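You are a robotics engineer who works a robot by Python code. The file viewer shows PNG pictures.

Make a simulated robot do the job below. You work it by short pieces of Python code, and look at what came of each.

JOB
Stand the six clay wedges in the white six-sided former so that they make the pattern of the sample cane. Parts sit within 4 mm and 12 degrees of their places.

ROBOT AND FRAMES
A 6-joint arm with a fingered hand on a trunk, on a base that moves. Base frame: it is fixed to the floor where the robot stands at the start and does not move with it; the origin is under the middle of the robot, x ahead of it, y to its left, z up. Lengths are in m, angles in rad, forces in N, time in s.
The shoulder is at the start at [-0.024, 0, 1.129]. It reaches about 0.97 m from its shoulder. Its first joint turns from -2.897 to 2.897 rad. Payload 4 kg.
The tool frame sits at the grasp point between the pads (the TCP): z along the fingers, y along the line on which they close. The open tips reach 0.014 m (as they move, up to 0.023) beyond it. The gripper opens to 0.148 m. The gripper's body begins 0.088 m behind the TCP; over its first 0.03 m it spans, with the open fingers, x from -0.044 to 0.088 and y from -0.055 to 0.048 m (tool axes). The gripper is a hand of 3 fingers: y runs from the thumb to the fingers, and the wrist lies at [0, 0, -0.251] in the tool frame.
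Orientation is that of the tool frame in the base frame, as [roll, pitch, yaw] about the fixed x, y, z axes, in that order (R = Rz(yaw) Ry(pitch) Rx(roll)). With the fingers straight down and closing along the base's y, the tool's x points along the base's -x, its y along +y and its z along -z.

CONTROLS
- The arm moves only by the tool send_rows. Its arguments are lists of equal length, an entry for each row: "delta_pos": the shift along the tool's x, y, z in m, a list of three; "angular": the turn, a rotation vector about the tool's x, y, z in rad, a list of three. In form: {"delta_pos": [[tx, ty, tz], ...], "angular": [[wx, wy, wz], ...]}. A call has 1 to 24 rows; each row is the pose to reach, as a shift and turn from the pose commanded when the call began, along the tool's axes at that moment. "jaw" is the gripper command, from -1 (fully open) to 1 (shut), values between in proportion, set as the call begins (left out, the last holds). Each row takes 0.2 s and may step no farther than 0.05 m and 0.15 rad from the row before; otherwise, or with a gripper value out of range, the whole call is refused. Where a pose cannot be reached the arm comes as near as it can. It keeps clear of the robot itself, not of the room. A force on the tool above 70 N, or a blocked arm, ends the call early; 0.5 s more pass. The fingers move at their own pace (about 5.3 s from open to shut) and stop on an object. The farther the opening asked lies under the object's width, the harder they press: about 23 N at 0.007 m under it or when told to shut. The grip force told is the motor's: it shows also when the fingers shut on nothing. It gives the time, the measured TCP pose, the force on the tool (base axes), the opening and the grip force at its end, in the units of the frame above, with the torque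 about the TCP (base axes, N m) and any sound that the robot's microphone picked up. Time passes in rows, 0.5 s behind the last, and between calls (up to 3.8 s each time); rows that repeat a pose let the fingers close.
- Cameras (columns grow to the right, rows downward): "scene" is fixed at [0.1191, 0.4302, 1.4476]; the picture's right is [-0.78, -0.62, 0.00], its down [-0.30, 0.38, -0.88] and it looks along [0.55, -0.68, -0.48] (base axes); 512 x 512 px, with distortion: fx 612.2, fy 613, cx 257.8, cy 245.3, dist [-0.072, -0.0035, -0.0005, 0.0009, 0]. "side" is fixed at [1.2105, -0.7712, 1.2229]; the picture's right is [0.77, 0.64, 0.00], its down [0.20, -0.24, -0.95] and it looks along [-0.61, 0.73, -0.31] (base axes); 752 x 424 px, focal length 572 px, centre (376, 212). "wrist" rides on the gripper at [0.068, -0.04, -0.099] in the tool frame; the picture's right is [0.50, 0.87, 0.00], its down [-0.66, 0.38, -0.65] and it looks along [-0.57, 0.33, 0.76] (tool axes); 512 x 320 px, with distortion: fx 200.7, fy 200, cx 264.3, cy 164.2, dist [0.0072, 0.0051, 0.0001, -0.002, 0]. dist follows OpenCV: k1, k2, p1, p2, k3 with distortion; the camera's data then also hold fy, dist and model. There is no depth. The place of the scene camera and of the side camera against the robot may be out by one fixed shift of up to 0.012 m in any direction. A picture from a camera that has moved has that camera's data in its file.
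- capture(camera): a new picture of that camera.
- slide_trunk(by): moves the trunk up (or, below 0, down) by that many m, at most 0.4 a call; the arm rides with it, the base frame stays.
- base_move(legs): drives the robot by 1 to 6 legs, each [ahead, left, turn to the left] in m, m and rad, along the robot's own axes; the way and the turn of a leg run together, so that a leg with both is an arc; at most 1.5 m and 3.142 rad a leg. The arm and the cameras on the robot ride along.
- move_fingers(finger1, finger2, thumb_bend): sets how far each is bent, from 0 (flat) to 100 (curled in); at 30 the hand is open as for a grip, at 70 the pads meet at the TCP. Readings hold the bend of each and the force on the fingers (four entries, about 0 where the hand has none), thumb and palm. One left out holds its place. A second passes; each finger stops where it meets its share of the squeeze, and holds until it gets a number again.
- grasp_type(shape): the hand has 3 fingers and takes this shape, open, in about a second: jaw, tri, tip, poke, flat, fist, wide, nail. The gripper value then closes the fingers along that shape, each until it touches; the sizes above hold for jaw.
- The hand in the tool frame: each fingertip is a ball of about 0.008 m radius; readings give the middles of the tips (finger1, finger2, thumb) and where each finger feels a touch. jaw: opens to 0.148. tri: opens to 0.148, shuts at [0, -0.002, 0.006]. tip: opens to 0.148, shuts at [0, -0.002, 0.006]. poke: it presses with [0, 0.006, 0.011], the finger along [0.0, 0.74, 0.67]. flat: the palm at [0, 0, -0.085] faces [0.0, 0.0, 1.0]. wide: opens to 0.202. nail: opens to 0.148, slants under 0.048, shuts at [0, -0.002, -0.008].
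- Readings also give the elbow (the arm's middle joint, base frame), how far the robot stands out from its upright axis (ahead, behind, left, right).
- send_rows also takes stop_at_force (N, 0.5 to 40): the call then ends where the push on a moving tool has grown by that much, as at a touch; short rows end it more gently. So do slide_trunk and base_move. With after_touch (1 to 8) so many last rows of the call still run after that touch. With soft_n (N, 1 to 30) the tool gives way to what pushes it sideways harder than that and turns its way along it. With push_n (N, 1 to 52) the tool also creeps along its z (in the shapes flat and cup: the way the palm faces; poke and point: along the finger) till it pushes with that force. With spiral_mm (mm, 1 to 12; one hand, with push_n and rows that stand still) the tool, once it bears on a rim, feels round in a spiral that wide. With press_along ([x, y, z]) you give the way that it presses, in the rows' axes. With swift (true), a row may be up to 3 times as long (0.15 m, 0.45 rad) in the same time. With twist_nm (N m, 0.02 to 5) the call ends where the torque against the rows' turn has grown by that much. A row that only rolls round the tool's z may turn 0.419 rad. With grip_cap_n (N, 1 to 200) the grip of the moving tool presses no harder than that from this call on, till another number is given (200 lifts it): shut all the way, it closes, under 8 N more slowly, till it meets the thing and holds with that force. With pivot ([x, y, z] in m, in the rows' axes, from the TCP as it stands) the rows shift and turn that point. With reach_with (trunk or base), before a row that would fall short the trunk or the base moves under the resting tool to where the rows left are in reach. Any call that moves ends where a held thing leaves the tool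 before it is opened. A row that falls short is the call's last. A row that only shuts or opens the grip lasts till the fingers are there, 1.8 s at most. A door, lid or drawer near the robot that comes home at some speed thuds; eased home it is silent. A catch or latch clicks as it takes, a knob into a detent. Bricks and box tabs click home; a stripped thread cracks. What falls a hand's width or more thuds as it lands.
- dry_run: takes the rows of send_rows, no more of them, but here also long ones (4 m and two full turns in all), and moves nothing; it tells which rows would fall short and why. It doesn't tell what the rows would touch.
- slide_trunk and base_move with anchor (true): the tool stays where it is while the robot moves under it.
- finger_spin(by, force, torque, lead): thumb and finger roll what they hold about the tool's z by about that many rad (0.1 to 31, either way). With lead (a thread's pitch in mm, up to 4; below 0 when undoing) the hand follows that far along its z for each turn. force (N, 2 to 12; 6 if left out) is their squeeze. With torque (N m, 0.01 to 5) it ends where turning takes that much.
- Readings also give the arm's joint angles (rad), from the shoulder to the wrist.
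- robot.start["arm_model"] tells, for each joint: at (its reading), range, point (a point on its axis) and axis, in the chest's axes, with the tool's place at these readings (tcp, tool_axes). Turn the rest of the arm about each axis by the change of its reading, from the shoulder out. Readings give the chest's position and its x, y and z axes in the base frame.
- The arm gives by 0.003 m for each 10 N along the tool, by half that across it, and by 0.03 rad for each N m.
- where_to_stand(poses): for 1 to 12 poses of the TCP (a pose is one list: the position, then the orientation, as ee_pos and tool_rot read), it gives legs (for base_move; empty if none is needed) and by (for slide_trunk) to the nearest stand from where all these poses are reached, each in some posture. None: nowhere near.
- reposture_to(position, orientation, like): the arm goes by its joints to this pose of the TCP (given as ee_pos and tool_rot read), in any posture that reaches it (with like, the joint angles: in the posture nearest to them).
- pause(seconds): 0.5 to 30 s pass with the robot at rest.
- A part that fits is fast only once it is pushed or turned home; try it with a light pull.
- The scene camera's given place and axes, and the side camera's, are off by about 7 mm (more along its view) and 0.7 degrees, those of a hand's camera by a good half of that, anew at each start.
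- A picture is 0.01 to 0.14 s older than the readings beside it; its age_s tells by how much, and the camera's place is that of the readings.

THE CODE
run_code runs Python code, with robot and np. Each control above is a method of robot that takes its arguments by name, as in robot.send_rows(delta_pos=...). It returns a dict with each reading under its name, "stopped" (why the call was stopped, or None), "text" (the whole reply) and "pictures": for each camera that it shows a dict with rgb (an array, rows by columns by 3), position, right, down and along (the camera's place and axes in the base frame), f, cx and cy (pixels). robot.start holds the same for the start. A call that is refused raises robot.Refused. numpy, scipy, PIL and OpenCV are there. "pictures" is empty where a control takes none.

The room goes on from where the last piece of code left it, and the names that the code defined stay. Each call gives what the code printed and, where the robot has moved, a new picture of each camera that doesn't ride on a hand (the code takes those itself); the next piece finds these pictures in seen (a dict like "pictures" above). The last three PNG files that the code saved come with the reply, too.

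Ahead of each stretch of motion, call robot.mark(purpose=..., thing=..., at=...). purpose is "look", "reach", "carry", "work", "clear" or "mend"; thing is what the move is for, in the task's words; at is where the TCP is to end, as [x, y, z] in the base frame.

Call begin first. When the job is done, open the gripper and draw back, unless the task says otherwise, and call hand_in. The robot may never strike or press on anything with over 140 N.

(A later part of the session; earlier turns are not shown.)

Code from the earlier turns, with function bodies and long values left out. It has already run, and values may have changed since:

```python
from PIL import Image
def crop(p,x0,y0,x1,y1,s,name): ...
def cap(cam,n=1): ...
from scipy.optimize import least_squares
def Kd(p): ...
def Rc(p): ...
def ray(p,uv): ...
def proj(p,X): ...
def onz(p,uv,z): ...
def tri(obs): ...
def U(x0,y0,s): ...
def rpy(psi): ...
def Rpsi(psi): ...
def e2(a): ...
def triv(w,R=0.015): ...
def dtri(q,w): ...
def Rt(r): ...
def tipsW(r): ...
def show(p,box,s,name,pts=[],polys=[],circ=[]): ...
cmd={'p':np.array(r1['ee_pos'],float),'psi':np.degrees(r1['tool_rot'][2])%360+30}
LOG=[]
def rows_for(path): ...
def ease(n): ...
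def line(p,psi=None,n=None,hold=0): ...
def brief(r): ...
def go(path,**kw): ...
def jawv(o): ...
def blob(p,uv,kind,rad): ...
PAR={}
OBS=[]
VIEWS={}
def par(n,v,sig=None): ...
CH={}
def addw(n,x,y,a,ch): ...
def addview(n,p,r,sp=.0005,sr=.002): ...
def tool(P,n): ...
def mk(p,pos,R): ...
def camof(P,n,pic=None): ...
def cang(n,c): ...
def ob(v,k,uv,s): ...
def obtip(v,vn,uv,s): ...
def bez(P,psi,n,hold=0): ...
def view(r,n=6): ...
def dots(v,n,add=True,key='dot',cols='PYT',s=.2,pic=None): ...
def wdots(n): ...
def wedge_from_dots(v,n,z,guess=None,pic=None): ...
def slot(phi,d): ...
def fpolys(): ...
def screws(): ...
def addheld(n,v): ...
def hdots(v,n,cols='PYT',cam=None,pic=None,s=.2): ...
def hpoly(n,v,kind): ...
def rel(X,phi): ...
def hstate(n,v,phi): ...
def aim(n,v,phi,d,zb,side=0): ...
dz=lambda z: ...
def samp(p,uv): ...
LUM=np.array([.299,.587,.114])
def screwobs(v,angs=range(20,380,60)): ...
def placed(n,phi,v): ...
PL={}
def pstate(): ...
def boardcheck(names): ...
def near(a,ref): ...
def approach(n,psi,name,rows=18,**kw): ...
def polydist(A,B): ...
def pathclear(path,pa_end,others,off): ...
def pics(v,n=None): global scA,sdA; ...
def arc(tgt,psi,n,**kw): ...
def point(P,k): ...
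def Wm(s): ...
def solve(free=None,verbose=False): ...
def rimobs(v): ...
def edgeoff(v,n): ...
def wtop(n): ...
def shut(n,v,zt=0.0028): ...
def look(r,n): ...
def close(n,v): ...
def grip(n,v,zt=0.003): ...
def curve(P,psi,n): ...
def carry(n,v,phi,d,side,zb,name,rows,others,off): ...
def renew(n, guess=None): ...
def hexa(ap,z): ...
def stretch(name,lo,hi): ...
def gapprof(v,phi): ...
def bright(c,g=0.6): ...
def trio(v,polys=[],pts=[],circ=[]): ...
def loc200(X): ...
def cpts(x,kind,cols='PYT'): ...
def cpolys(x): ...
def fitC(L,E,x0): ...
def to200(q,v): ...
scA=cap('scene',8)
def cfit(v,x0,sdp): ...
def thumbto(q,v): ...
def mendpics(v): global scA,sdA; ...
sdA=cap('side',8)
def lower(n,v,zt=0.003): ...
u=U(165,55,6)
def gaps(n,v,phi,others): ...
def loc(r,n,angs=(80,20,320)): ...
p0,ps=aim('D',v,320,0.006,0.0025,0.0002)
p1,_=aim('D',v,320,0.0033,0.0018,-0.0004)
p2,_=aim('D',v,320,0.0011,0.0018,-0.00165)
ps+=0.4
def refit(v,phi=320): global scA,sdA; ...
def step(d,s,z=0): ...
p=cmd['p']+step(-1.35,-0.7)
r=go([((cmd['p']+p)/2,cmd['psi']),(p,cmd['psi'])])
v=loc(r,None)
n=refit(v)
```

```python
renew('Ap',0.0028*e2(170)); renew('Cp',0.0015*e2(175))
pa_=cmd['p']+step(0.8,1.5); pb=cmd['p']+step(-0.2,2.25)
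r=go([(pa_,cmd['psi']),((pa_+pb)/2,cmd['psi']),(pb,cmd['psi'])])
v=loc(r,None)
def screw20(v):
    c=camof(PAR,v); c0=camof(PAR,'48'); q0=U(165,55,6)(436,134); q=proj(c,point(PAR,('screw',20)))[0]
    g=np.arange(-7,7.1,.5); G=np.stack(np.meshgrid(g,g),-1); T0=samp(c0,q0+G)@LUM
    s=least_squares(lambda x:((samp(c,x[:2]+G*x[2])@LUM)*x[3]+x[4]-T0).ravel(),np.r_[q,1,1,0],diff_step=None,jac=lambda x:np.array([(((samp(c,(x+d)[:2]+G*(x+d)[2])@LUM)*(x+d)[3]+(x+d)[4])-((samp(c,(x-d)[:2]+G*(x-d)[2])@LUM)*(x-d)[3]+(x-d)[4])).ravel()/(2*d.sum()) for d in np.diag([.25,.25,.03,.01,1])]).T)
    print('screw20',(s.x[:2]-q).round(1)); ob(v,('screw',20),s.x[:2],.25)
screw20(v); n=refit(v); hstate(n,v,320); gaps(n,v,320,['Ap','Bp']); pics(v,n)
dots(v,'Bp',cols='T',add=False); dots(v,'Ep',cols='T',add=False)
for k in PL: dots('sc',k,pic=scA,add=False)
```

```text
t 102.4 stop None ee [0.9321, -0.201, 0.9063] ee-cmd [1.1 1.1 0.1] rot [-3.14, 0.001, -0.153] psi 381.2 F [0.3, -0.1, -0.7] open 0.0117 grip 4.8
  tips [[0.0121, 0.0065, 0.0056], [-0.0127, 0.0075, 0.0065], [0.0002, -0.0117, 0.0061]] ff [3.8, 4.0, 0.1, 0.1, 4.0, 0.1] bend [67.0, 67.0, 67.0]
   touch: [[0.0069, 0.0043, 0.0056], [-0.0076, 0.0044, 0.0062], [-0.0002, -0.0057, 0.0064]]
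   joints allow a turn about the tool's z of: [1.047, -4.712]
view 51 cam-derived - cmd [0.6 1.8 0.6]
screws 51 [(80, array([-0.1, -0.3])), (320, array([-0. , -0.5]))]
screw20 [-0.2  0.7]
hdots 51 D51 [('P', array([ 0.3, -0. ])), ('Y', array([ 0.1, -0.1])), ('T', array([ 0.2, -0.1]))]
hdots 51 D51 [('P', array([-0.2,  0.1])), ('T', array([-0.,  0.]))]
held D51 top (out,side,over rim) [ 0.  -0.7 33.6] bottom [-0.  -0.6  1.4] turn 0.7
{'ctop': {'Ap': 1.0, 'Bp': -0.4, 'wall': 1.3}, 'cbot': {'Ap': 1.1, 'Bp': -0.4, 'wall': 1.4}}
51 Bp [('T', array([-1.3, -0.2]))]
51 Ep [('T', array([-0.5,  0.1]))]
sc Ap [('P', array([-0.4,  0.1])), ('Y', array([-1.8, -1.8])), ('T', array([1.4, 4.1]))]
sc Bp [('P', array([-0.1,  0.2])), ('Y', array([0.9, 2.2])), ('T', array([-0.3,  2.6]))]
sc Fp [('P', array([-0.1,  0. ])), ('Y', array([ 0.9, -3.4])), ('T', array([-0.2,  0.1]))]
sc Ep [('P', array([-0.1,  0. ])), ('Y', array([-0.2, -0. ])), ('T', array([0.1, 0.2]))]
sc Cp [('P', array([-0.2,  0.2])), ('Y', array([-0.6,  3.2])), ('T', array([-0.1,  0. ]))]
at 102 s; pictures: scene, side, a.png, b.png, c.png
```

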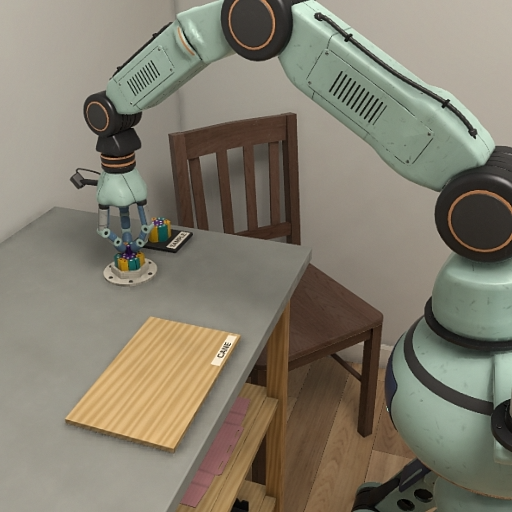

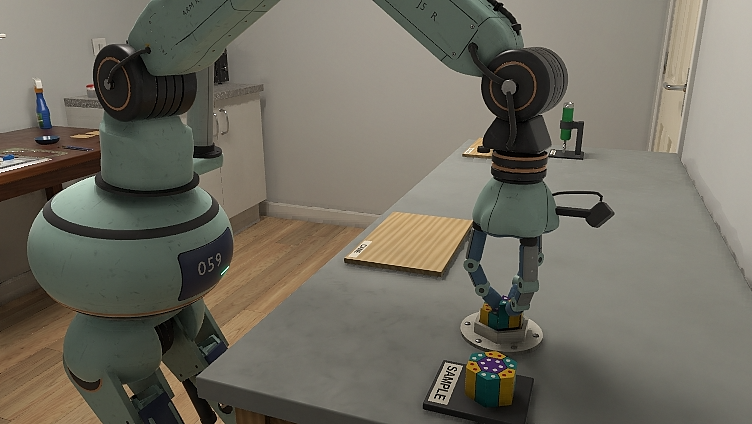

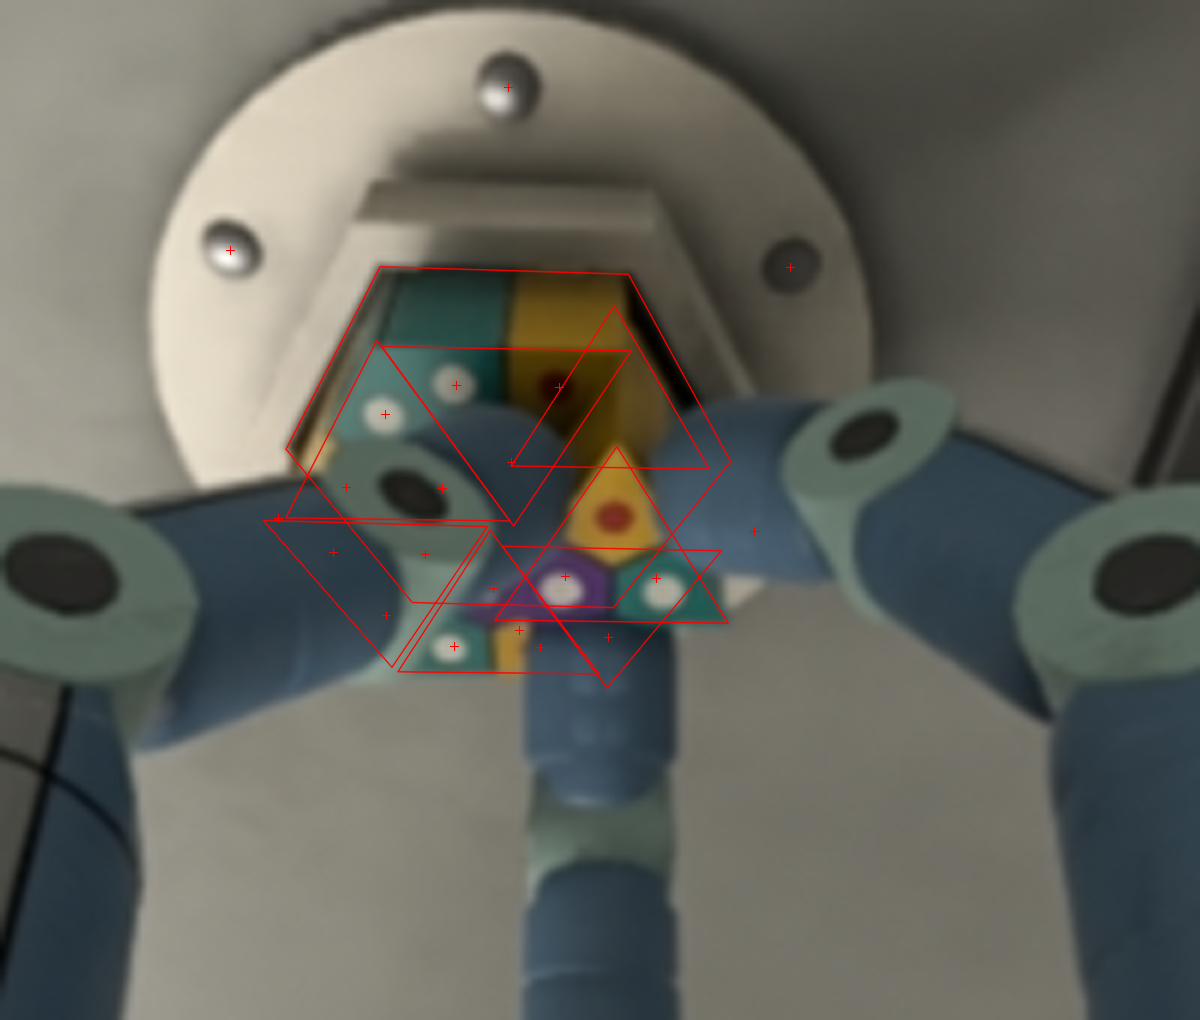

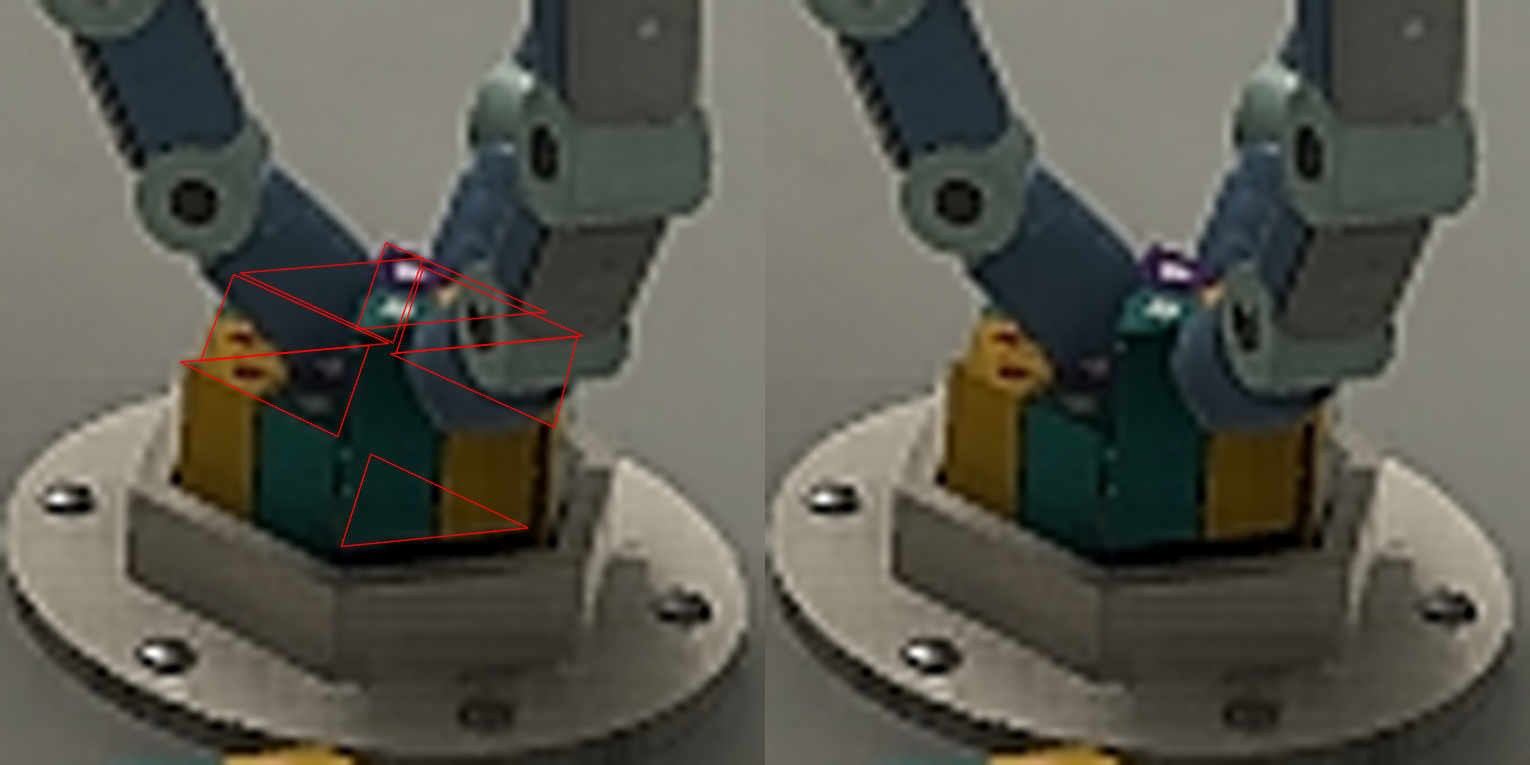

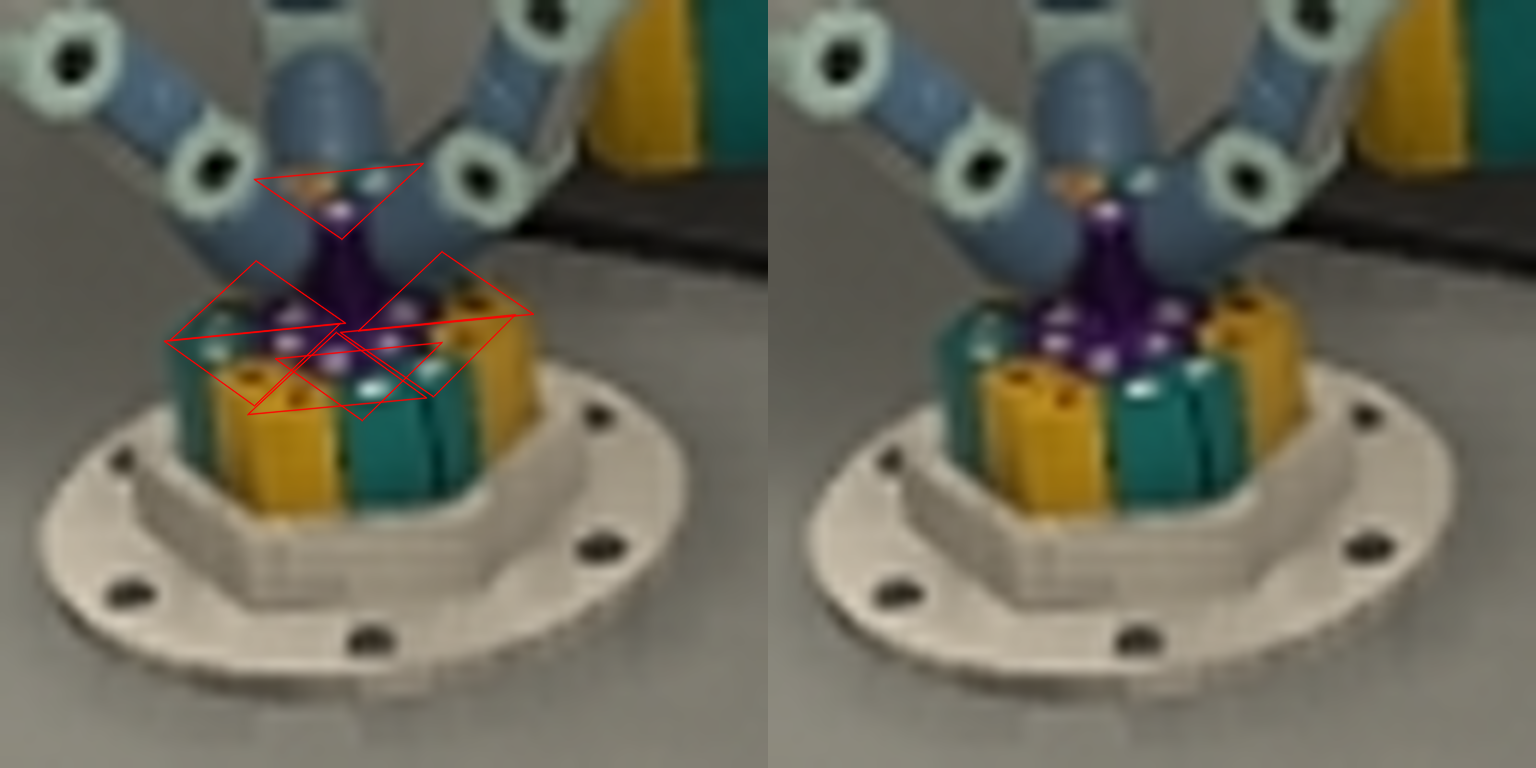

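```python
p0=cmd['p'].copy(); ps=cmd['psi']
r=go([(p0+step(0.7,0.5),ps),(p0+step(-0.3,1.3),ps),(p0+step(-0.4,1.4,-0.6),ps),(p0+step(0.45,-0.55,-1.8),ps)])
v=loc(r,None); screw20(v); n=refit(v)
renew('Bp',0.0013*e2(110)); renew('Ep',0.001*e2(110))
dots(v,'Bp',cols='T'); dots(v,'Ep',cols='T'); dots(v,'Cp',cols='T'); scA=cap('scene',8)
dots('sd','Ap',pic=sdA,cols='Y',s=.3)
hstate(n,v,320); gaps(n,v,320,['Ap','Bp']); pics(v,n)
for k in PL: dots('sc',k,pic=scA,add=False,cols='P')
```

```text
t 103.5 stop None ee [0.9324, -0.2013, 0.9042] ee-cmd [ 1.4  1.6 -0.2] rot [-3.14, 0.001, -0.153] psi 381.2 F [-0.2, -0.7, -0.2] open 0.0117 grip 4.9
  tips [[0.0121, 0.0065, 0.0056], [-0.0127, 0.0075, 0.0065], [0.0002, -0.0117, 0.0061]] ff [3.8, 4.0, 0.0, 0.0, 4.2, 0.0] bend [67.0, 67.0, 67.0]
   touch: [[0.0068, 0.0036, 0.0061], [-0.0079, 0.0042, 0.0053], [0.0, -0.0064, 0.0069]]
   joints allow a turn about the tool's z of: [1.047, -4.712]
view 52 cam-derived - cmd [-0.2  1.7 -0.1]
screws 52 [(80, array([0.7, 0.3])), (320, array([0.5, 0.1]))]
screw20 [-0.2  0.6]
hdots 52 D52 [('P', array([0.3, 0. ])), ('Y', array([ 0.1, -0.1])), ('T', array([ 0.2, -0.1]))]
hdots 52 D52 [('P', array([ 0.1, -0.5])), ('T', array([ 0.3, -0.6]))]
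52 Bp [('T', array([-2.1, -0.4]))]
52 Ep [('T', array([-0.8,  0.4]))]
52 Cp [('T', array([-0.8,  0.6]))]
sd Ap [('Y', array([0.1, 0. ]))]
held D52 top (out,side,over rim) [ 0.1 -0.4 32. ] bottom [ 0.  -0.4 -0.2] turn 0.7
{'ctop': {'Ap': 1.3, 'Bp': 0.6, 'wall': 1.2}, 'cbot': {'Ap': 1.3, 'Bp': 0.5, 'wall': 1.3}}
sc Ap [('P', array([-0.4,  0.2]))]
sc Bp [('P', array([-0.3,  0.1]))]
sc Fp [('P', array([-0.1,  0. ]))]
sc Ep [('P', array([0.1, 0.3]))]
sc Cp [('P', array([-0.2,  0.2]))]
at 104 s; pictures: scene, side, a.png, b.png, c.png
```

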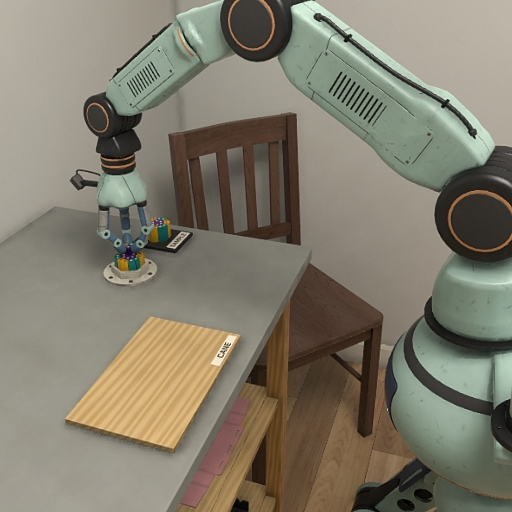

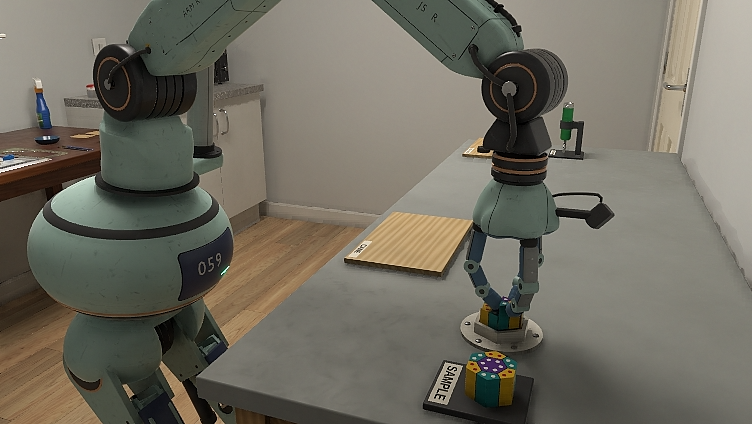

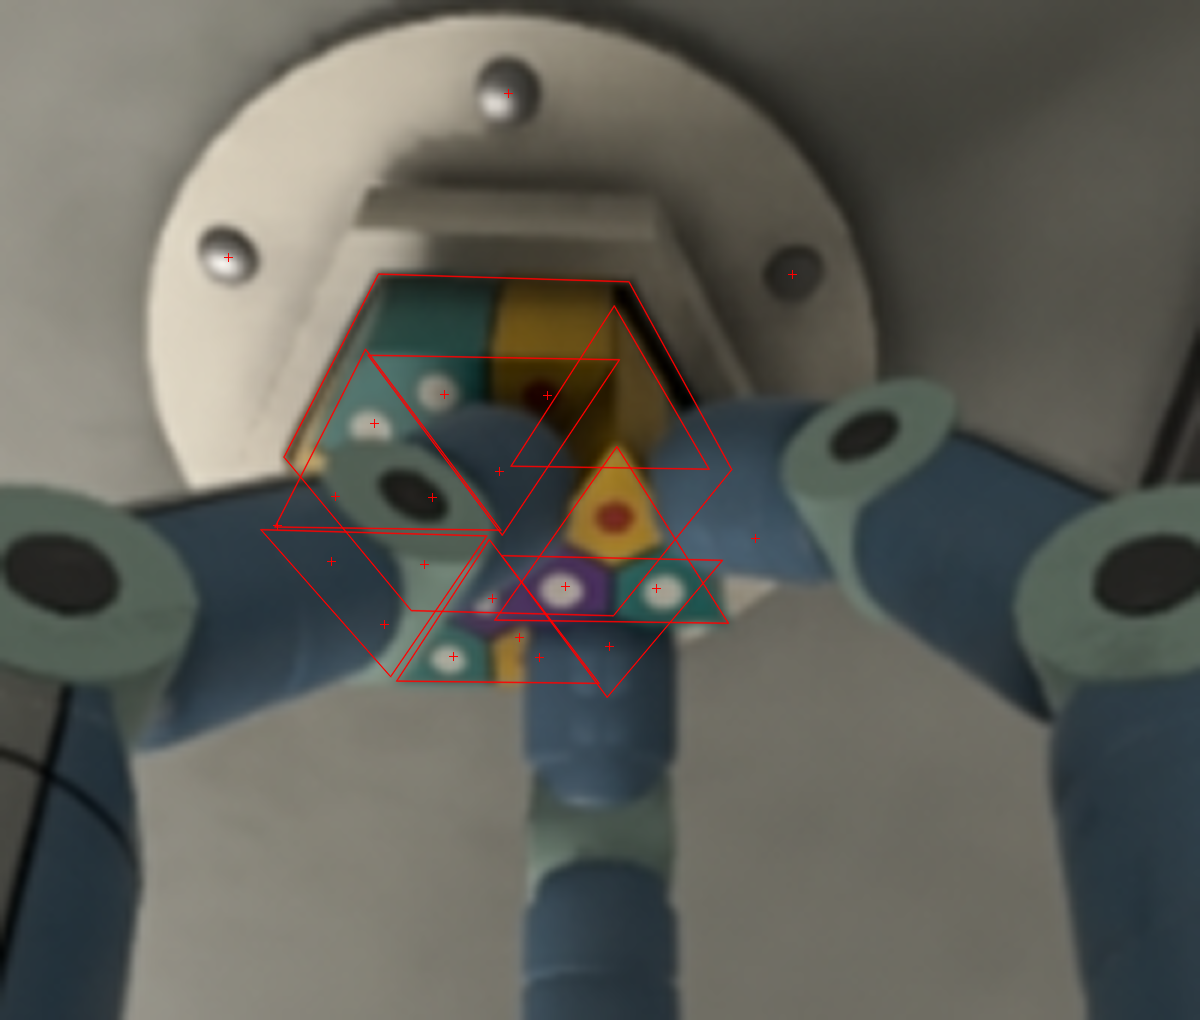

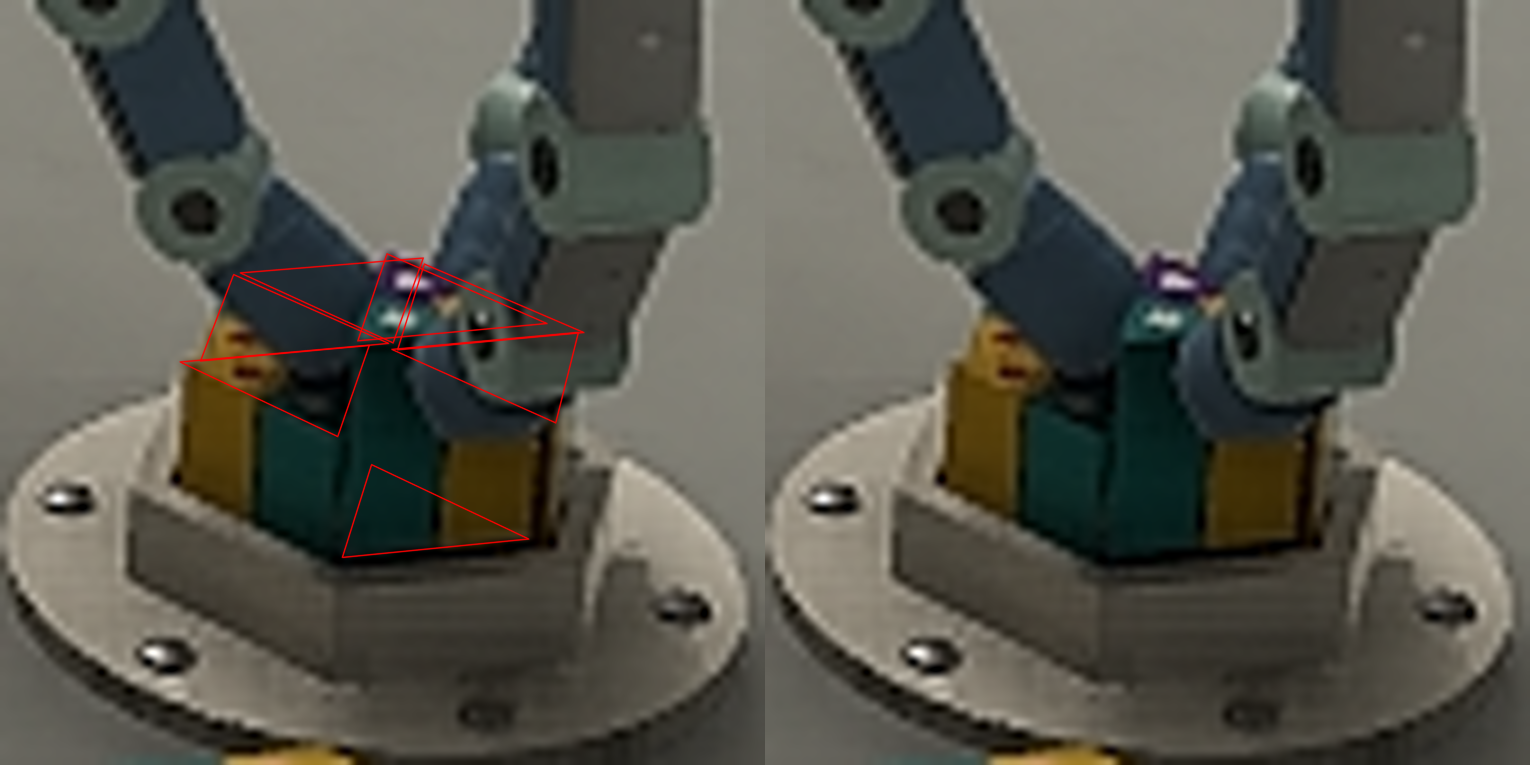

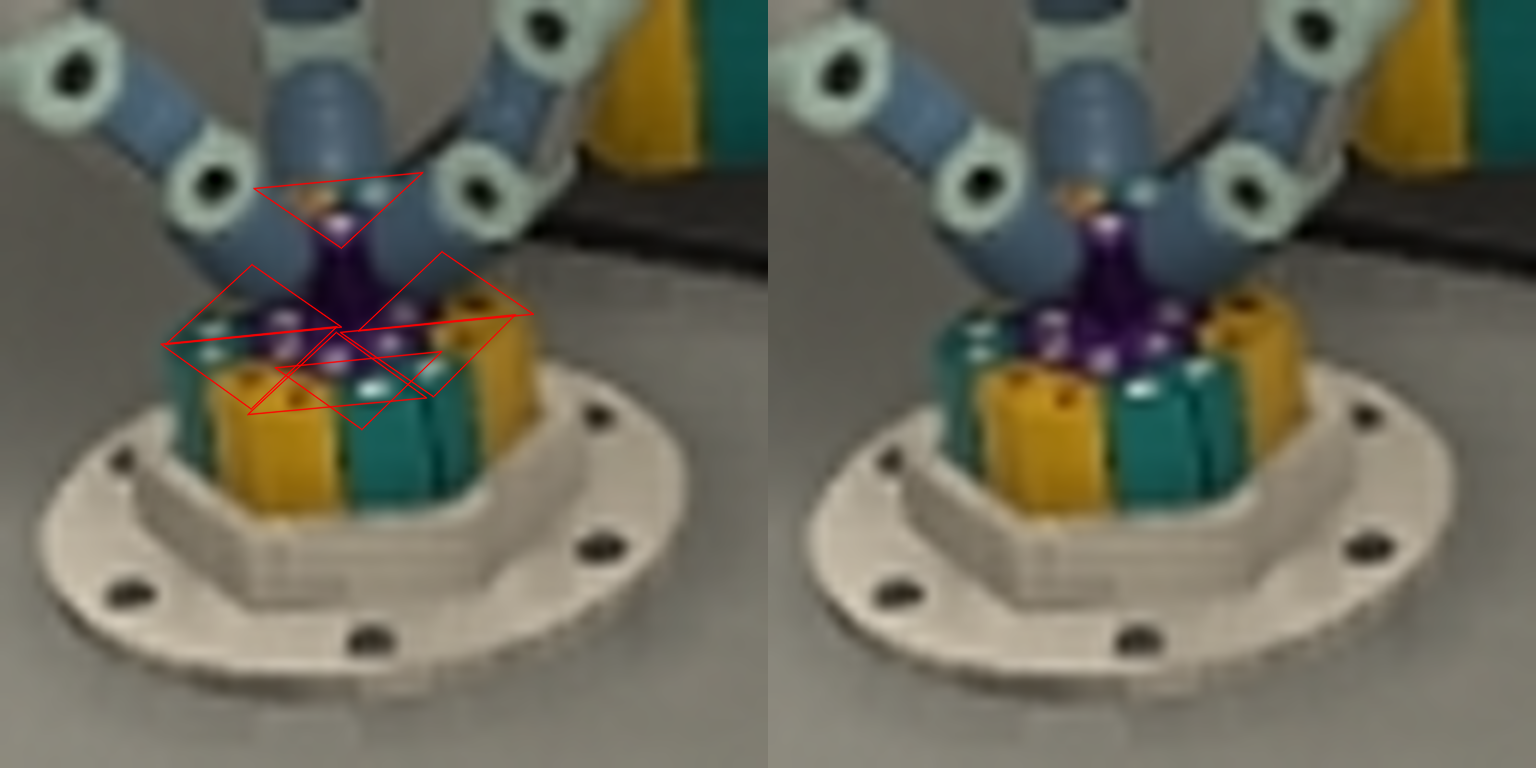

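```python
robot.mark(purpose='clear', thing='sixth clay wedge', at=[float(x) for x in cmd['p']])
r=go([(cmd['p'],cmd['psi'])],jaw=jawv(0.0165))
print(r['text'])
v=loc(r,None)
try:
    screw20(v)
except Exception as e: print('ex',e)
pics(v)
```

```text
t 104.5 stop None ee [0.9323, -0.2013, 0.9044] ee-cmd [1.3 1.6 0. ] rot [-3.14, 0.001, -0.153] psi 381.2 F [0.5, 0.0, -0.2] open 0.0169 grip 0.1
  tips [[0.0137, 0.0076, 0.0062], [-0.0144, 0.0086, 0.0066], [0.0005, -0.0165, 0.0062]] ff [0.0, 0.0, 0.1, 0.0, 0.0, 0.0] bend [65.0, 66.0, 66.0]
   mean force: [-0.2, -0.12, -0.04]
   joints allow a turn about the tool's z of: [1.047, -4.712]
time: 104.5
ee_pos: [0.9323, -0.2013, 0.9044]
tool_rot: [-3.14, 0.001, -0.153]
contact_force: [0.5, 0.0, -0.2]
mean force: [-0.2, -0.12, -0.04]
moment: [-0.02, 0.01, 0.02]
opening: 0.0169
gripper_force: 0.1
shape: tri
bend: [65.0, 66.0, 66.0]
finger forces: [0.0, 0.0, 0.1, 0.0, 0.0, 0.0]
fingertips: [[0.0137, 0.0076, 0.0062], [-0.0144, 0.0086, 0.0066], [0.0005, -0.0165, 0.0062]]
joint angles: [0.209, 0.785, 0.0, 1.29, 0.037, 0.941, 1.848]
elbow: [0.6344, -0.2403, 1.3277]
joints allow a turn about the tool's z of: [1.047, -4.712]
trunk travel left (down, up): [-0.278, 0.039]
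robot x, y, heading: [0.3404, -0.2836, 0.356]
stands out: [0.693, 0.276, 0.352, 0.26]
chest position: [0.2897, -0.3042, 1.1335]
chest axes: [[0.93, 0.3443, -0.1291], [-0.3472, 0.9378, 0.0], [0.1211, 0.0448, 0.9916]]
view 53 cam-derived - cmd [-0.3  1.7  0.1]
screws 53 [(80, array([0.6, 0.3])), (320, array([0.2, 0.2]))]
screw20 [-0.   0.5]
at 105 s; pictures: scene, side, a.png, b.png, c.png
```

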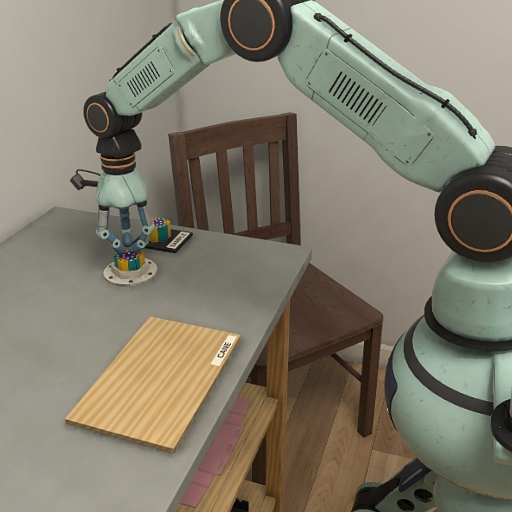

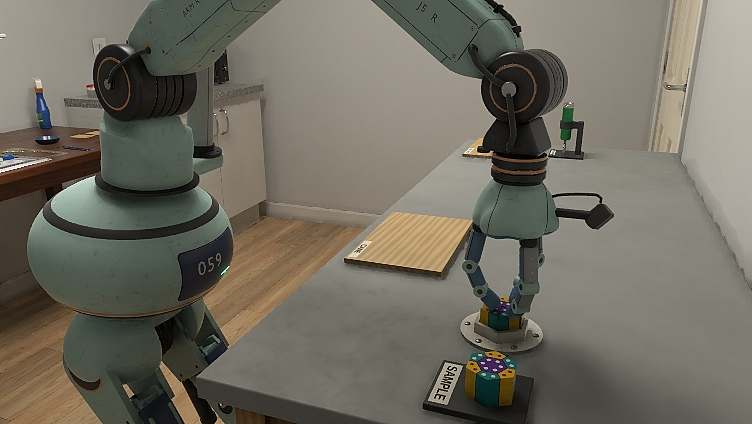

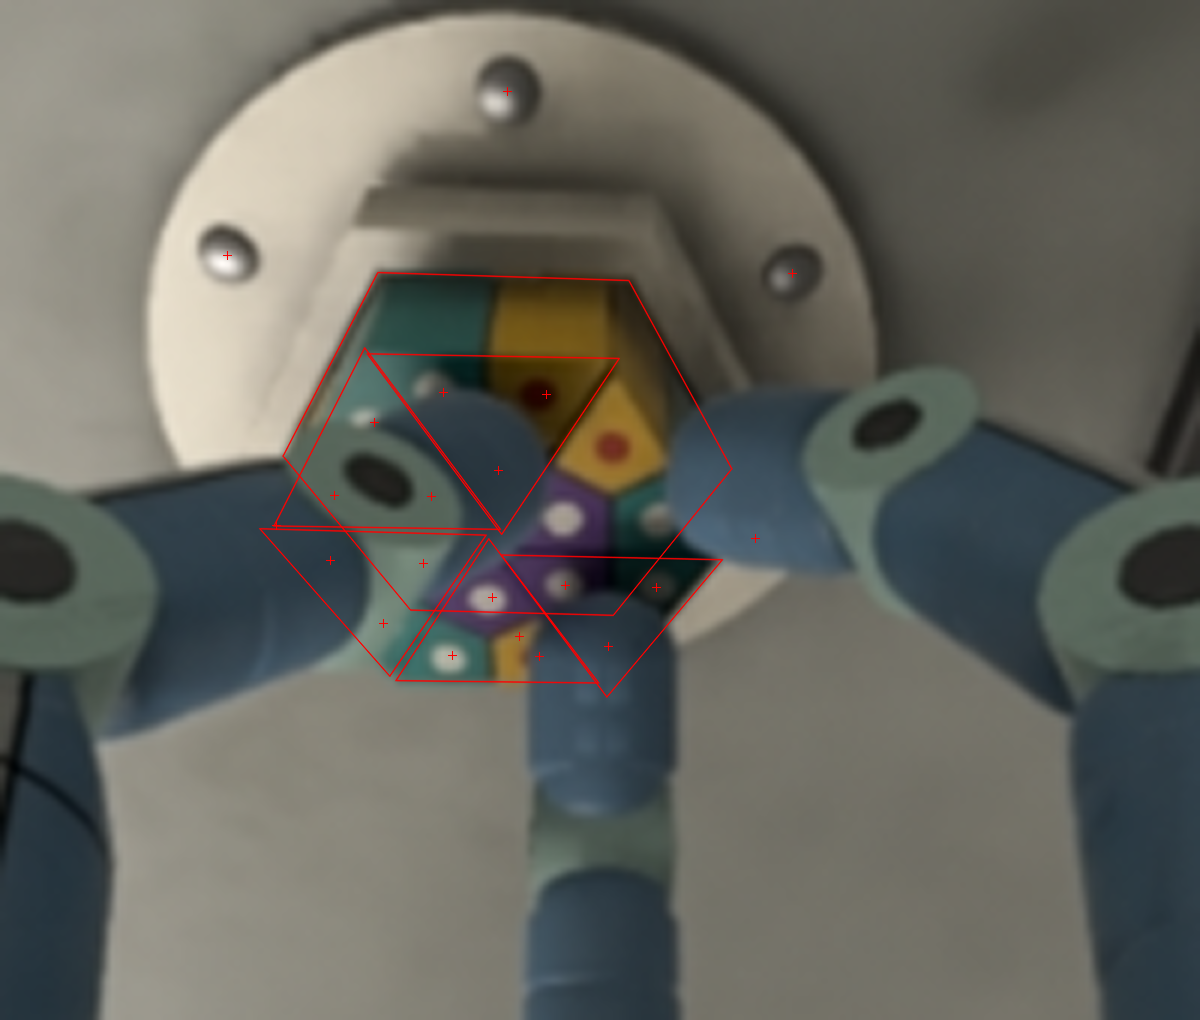

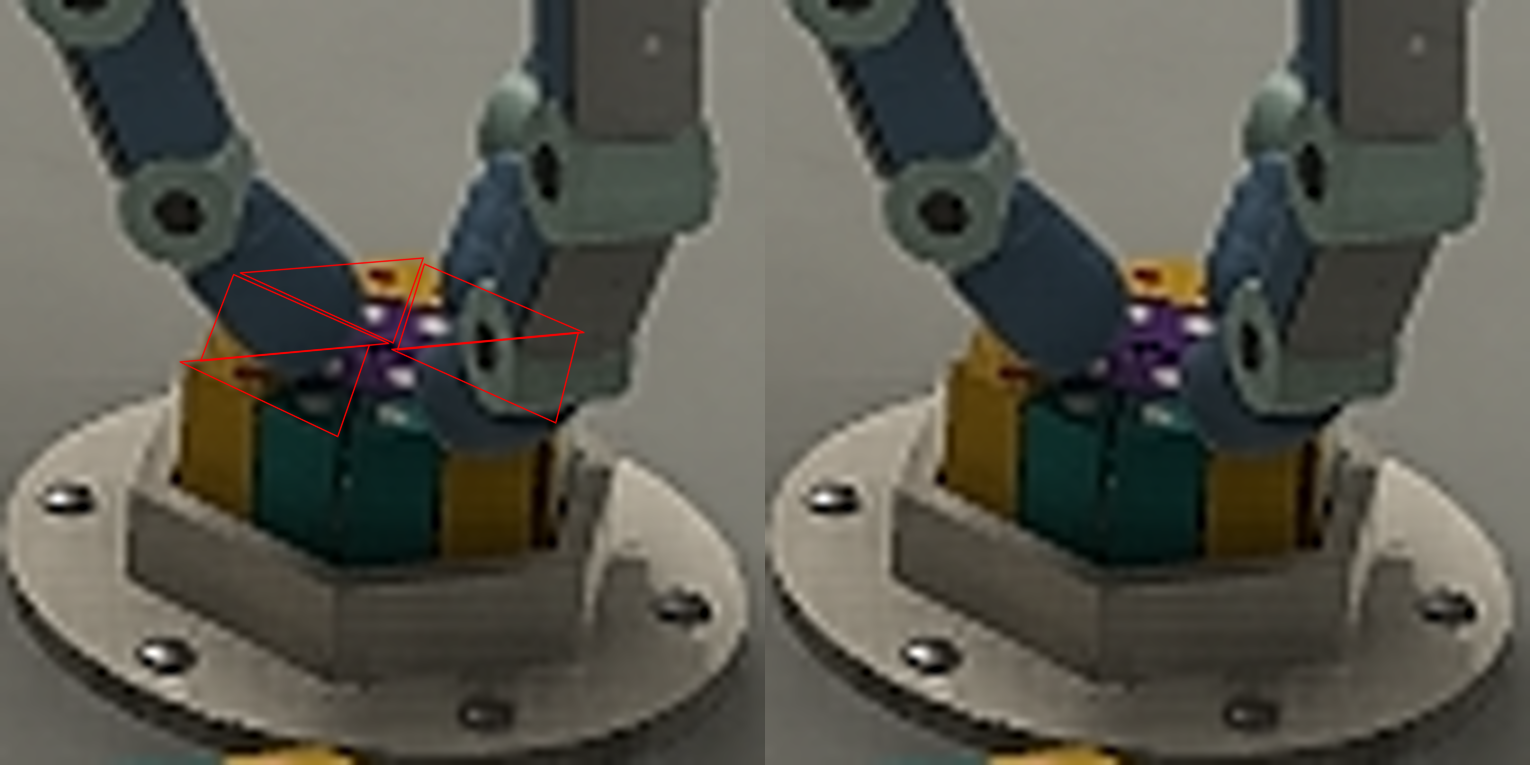

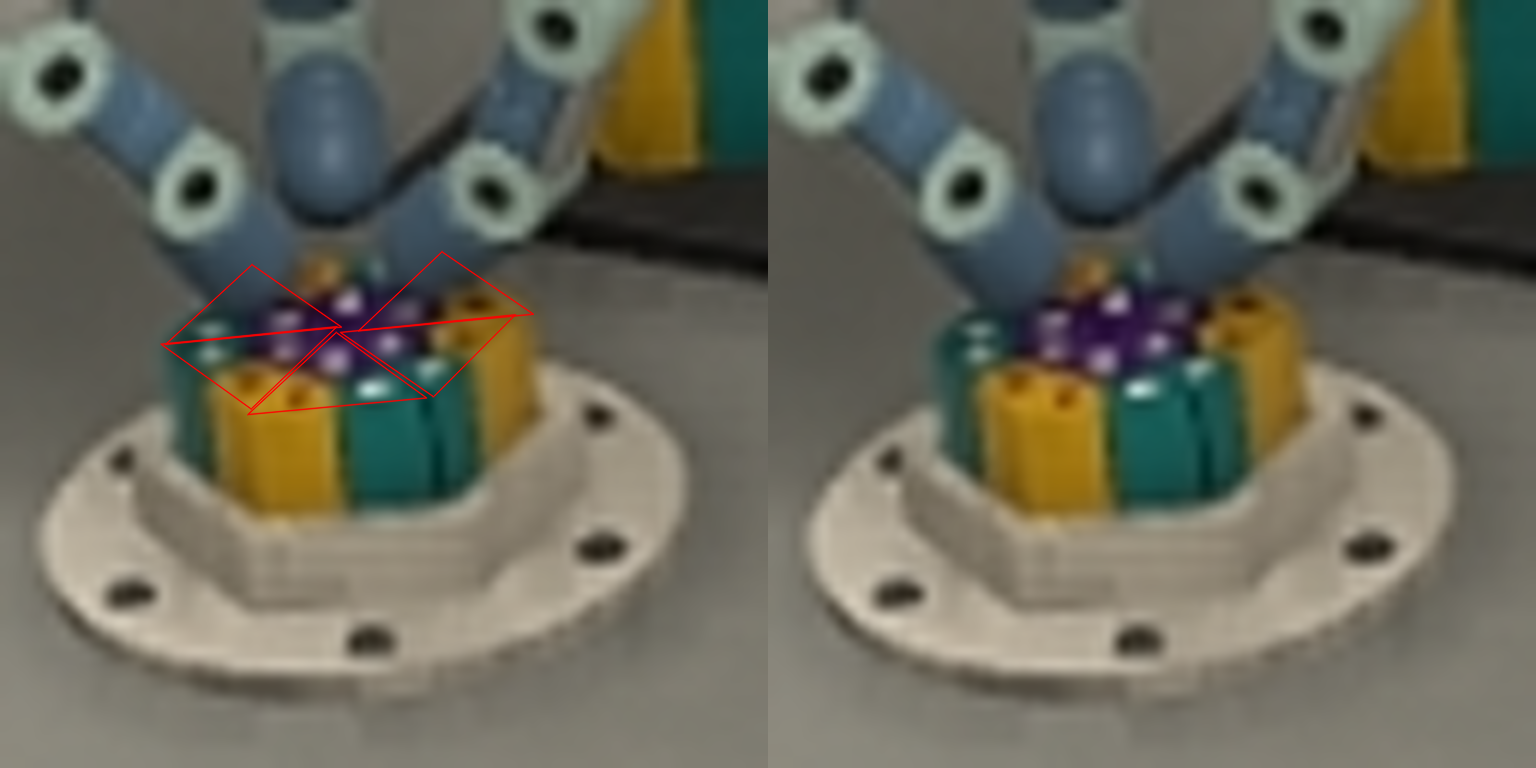

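```python
placed('D',320,v); solve(['wDp']); pstate()
```

```text
53 Dp [('P', array([-2.1,  1.8])), ('Y', array([-2.5,  1.8])), ('T', array([-2.1,  0.2]))]
Ap 260 [ 1.6 -1.5 17.8] turn 0.4
Bp 20 [ 1.6 -0.1 17.9] turn 0.7
Fp 140 [ 1.3 -1.6 17.9] turn -0.1
Ep 80 [ 1.2 -1.4 17.9] turn 0.9
Cp 200 [ 0.1 -1.  17.9] turn 1.0
Dp 320 [ 0.  -0.4 18. ] turn 2.0
at 105 s; pictures: none, as the robot has not moved
```

```python
seenop=set()
for c_,r_ in LOG:
    o=round(r_['opening'],3)
    if o not in seenop:
        seenop.add(o)
for o in sorted(seenop):
    r_=[x for c_,x in LOG if round(x['opening'],3)==o][0]
    k=[k for k in r_ if 'tips' in k][0]
    print(o,[t[2] for t in r_[k]])
p0=cmd['p'].copy()
back=-np.r_[np.cos(0.356),np.sin(0.356),0]
zs=np.array([4,11,21,34,49,65,81,96,109,119,126,129,130])/1000
bs=np.array([0,0,0,0.5,2,5,9,14,20,25,28,29.5,30])/1000
path=[(p0+dz(z)+back*b,cmd['psi']) for z,b in zip(zs,bs)]
print(dz(0.01),path[-1])
dp,an=rows_for(path)
print(robot.dry_run(delta_pos=dp,angular=an)['text'])
```

```text
0.011 [0.0058, 0.0061, 0.0057]
0.012 [0.0052, 0.0062, 0.0056]
0.013 [0.0055, 0.0059, 0.0059]
0.014 [0.0051, 0.005, 0.0051]
0.017 [0.0062, 0.0066, 0.0062]
0.018 [0.0055, 0.0059, 0.006]
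0.019 [0.0059, 0.0061, 0.0065]
0.021 [0.006, 0.0063, 0.0056]
0.029 [0.0059, 0.006, 0.005]
0.03 [0.0058, 0.006, 0.0064]
0.033 [0.0062, 0.0056, 0.0057]
0.035 [0.0069, 0.0065, 0.0061]
0.084 [0.0057, 0.0058, 0.0057]
[0.   0.   0.01] (array([ 0.9029, -0.2133,  1.0344]), np.float64(21.428097965473107))
every row is in reach
fingertips at the last pose, as now bent (base frame): [[0.916, -0.222, 1.028], [0.889, -0.218, 1.028], [0.906, -0.196, 1.028]]
at 105 s; pictures: scene, side
```

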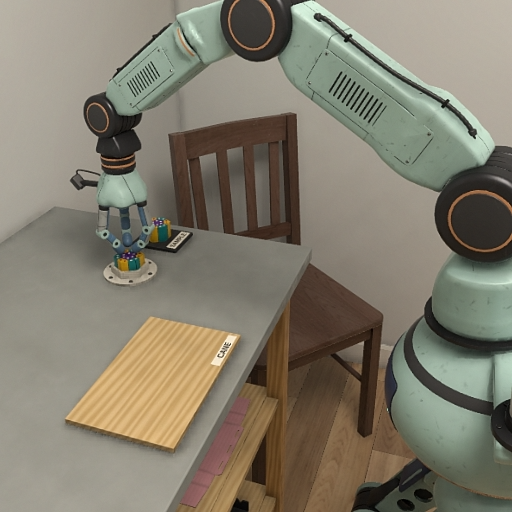

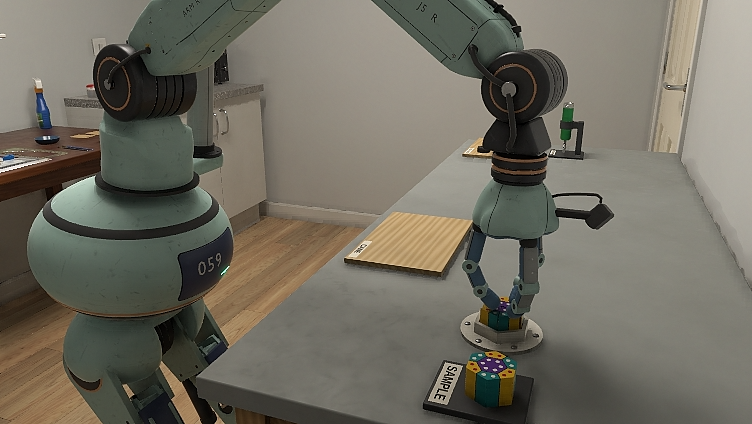

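```python
robot.mark(purpose='clear', thing='clay wedges in the former', at=[float(x) for x in path[-1][0]])
r=go(path,jaw=-1,grip_cap_n=200)
v=loc(r,None,angs=(20,80,140,200,260,320))
from PIL import Image
c=camof(PAR,v)
Image.fromarray(np.clip(c['rgb'],0,255).astype('uint8')).resize((1536,960),Image.BICUBIC).save('a.png')
sdA=cap('side',6); scA=cap('scene',6)
Image.fromarray(np.clip(sdA['rgb'],0,255).astype('uint8')).crop((410,280,560,424)).resize((1200,1152),Image.BICUBIC).save('b.png')
Image.fromarray(np.clip(scA['rgb'],0,255).astype('uint8')).crop((95,200,205,295)).resize((1320,1140),Image.BICUBIC).save('c.png')
```

```text
t 107.3 stop None ee [0.904, -0.2125, 1.0336] ee-cmd [ 1.1  0.8 -0.8] rot [-3.14, 0.001, -0.153] psi 381.2 F [-1.0, 0.4, -0.1] open 0.1478 grip 0.2
  tips [[0.0709, 0.0411, 0.006], [-0.0706, 0.0411, 0.0059], [0.0005, -0.0815, 0.0058]] ff [0.0, 0.1, 0.0, 0.0, 0.1, 0.0] bend [30.0, 30.0, 30.0]
   joints allow a turn about the tool's z of: [1.047, -4.712]
view 54 cam-derived - cmd [2.5 1.5 0.7]
screws 54 [(140, array([ 0.2, -0.3])), (200, array([-0.1, -0.6]))]
at 107 s; pictures: scene, side, a.png, b.png, c.png
```

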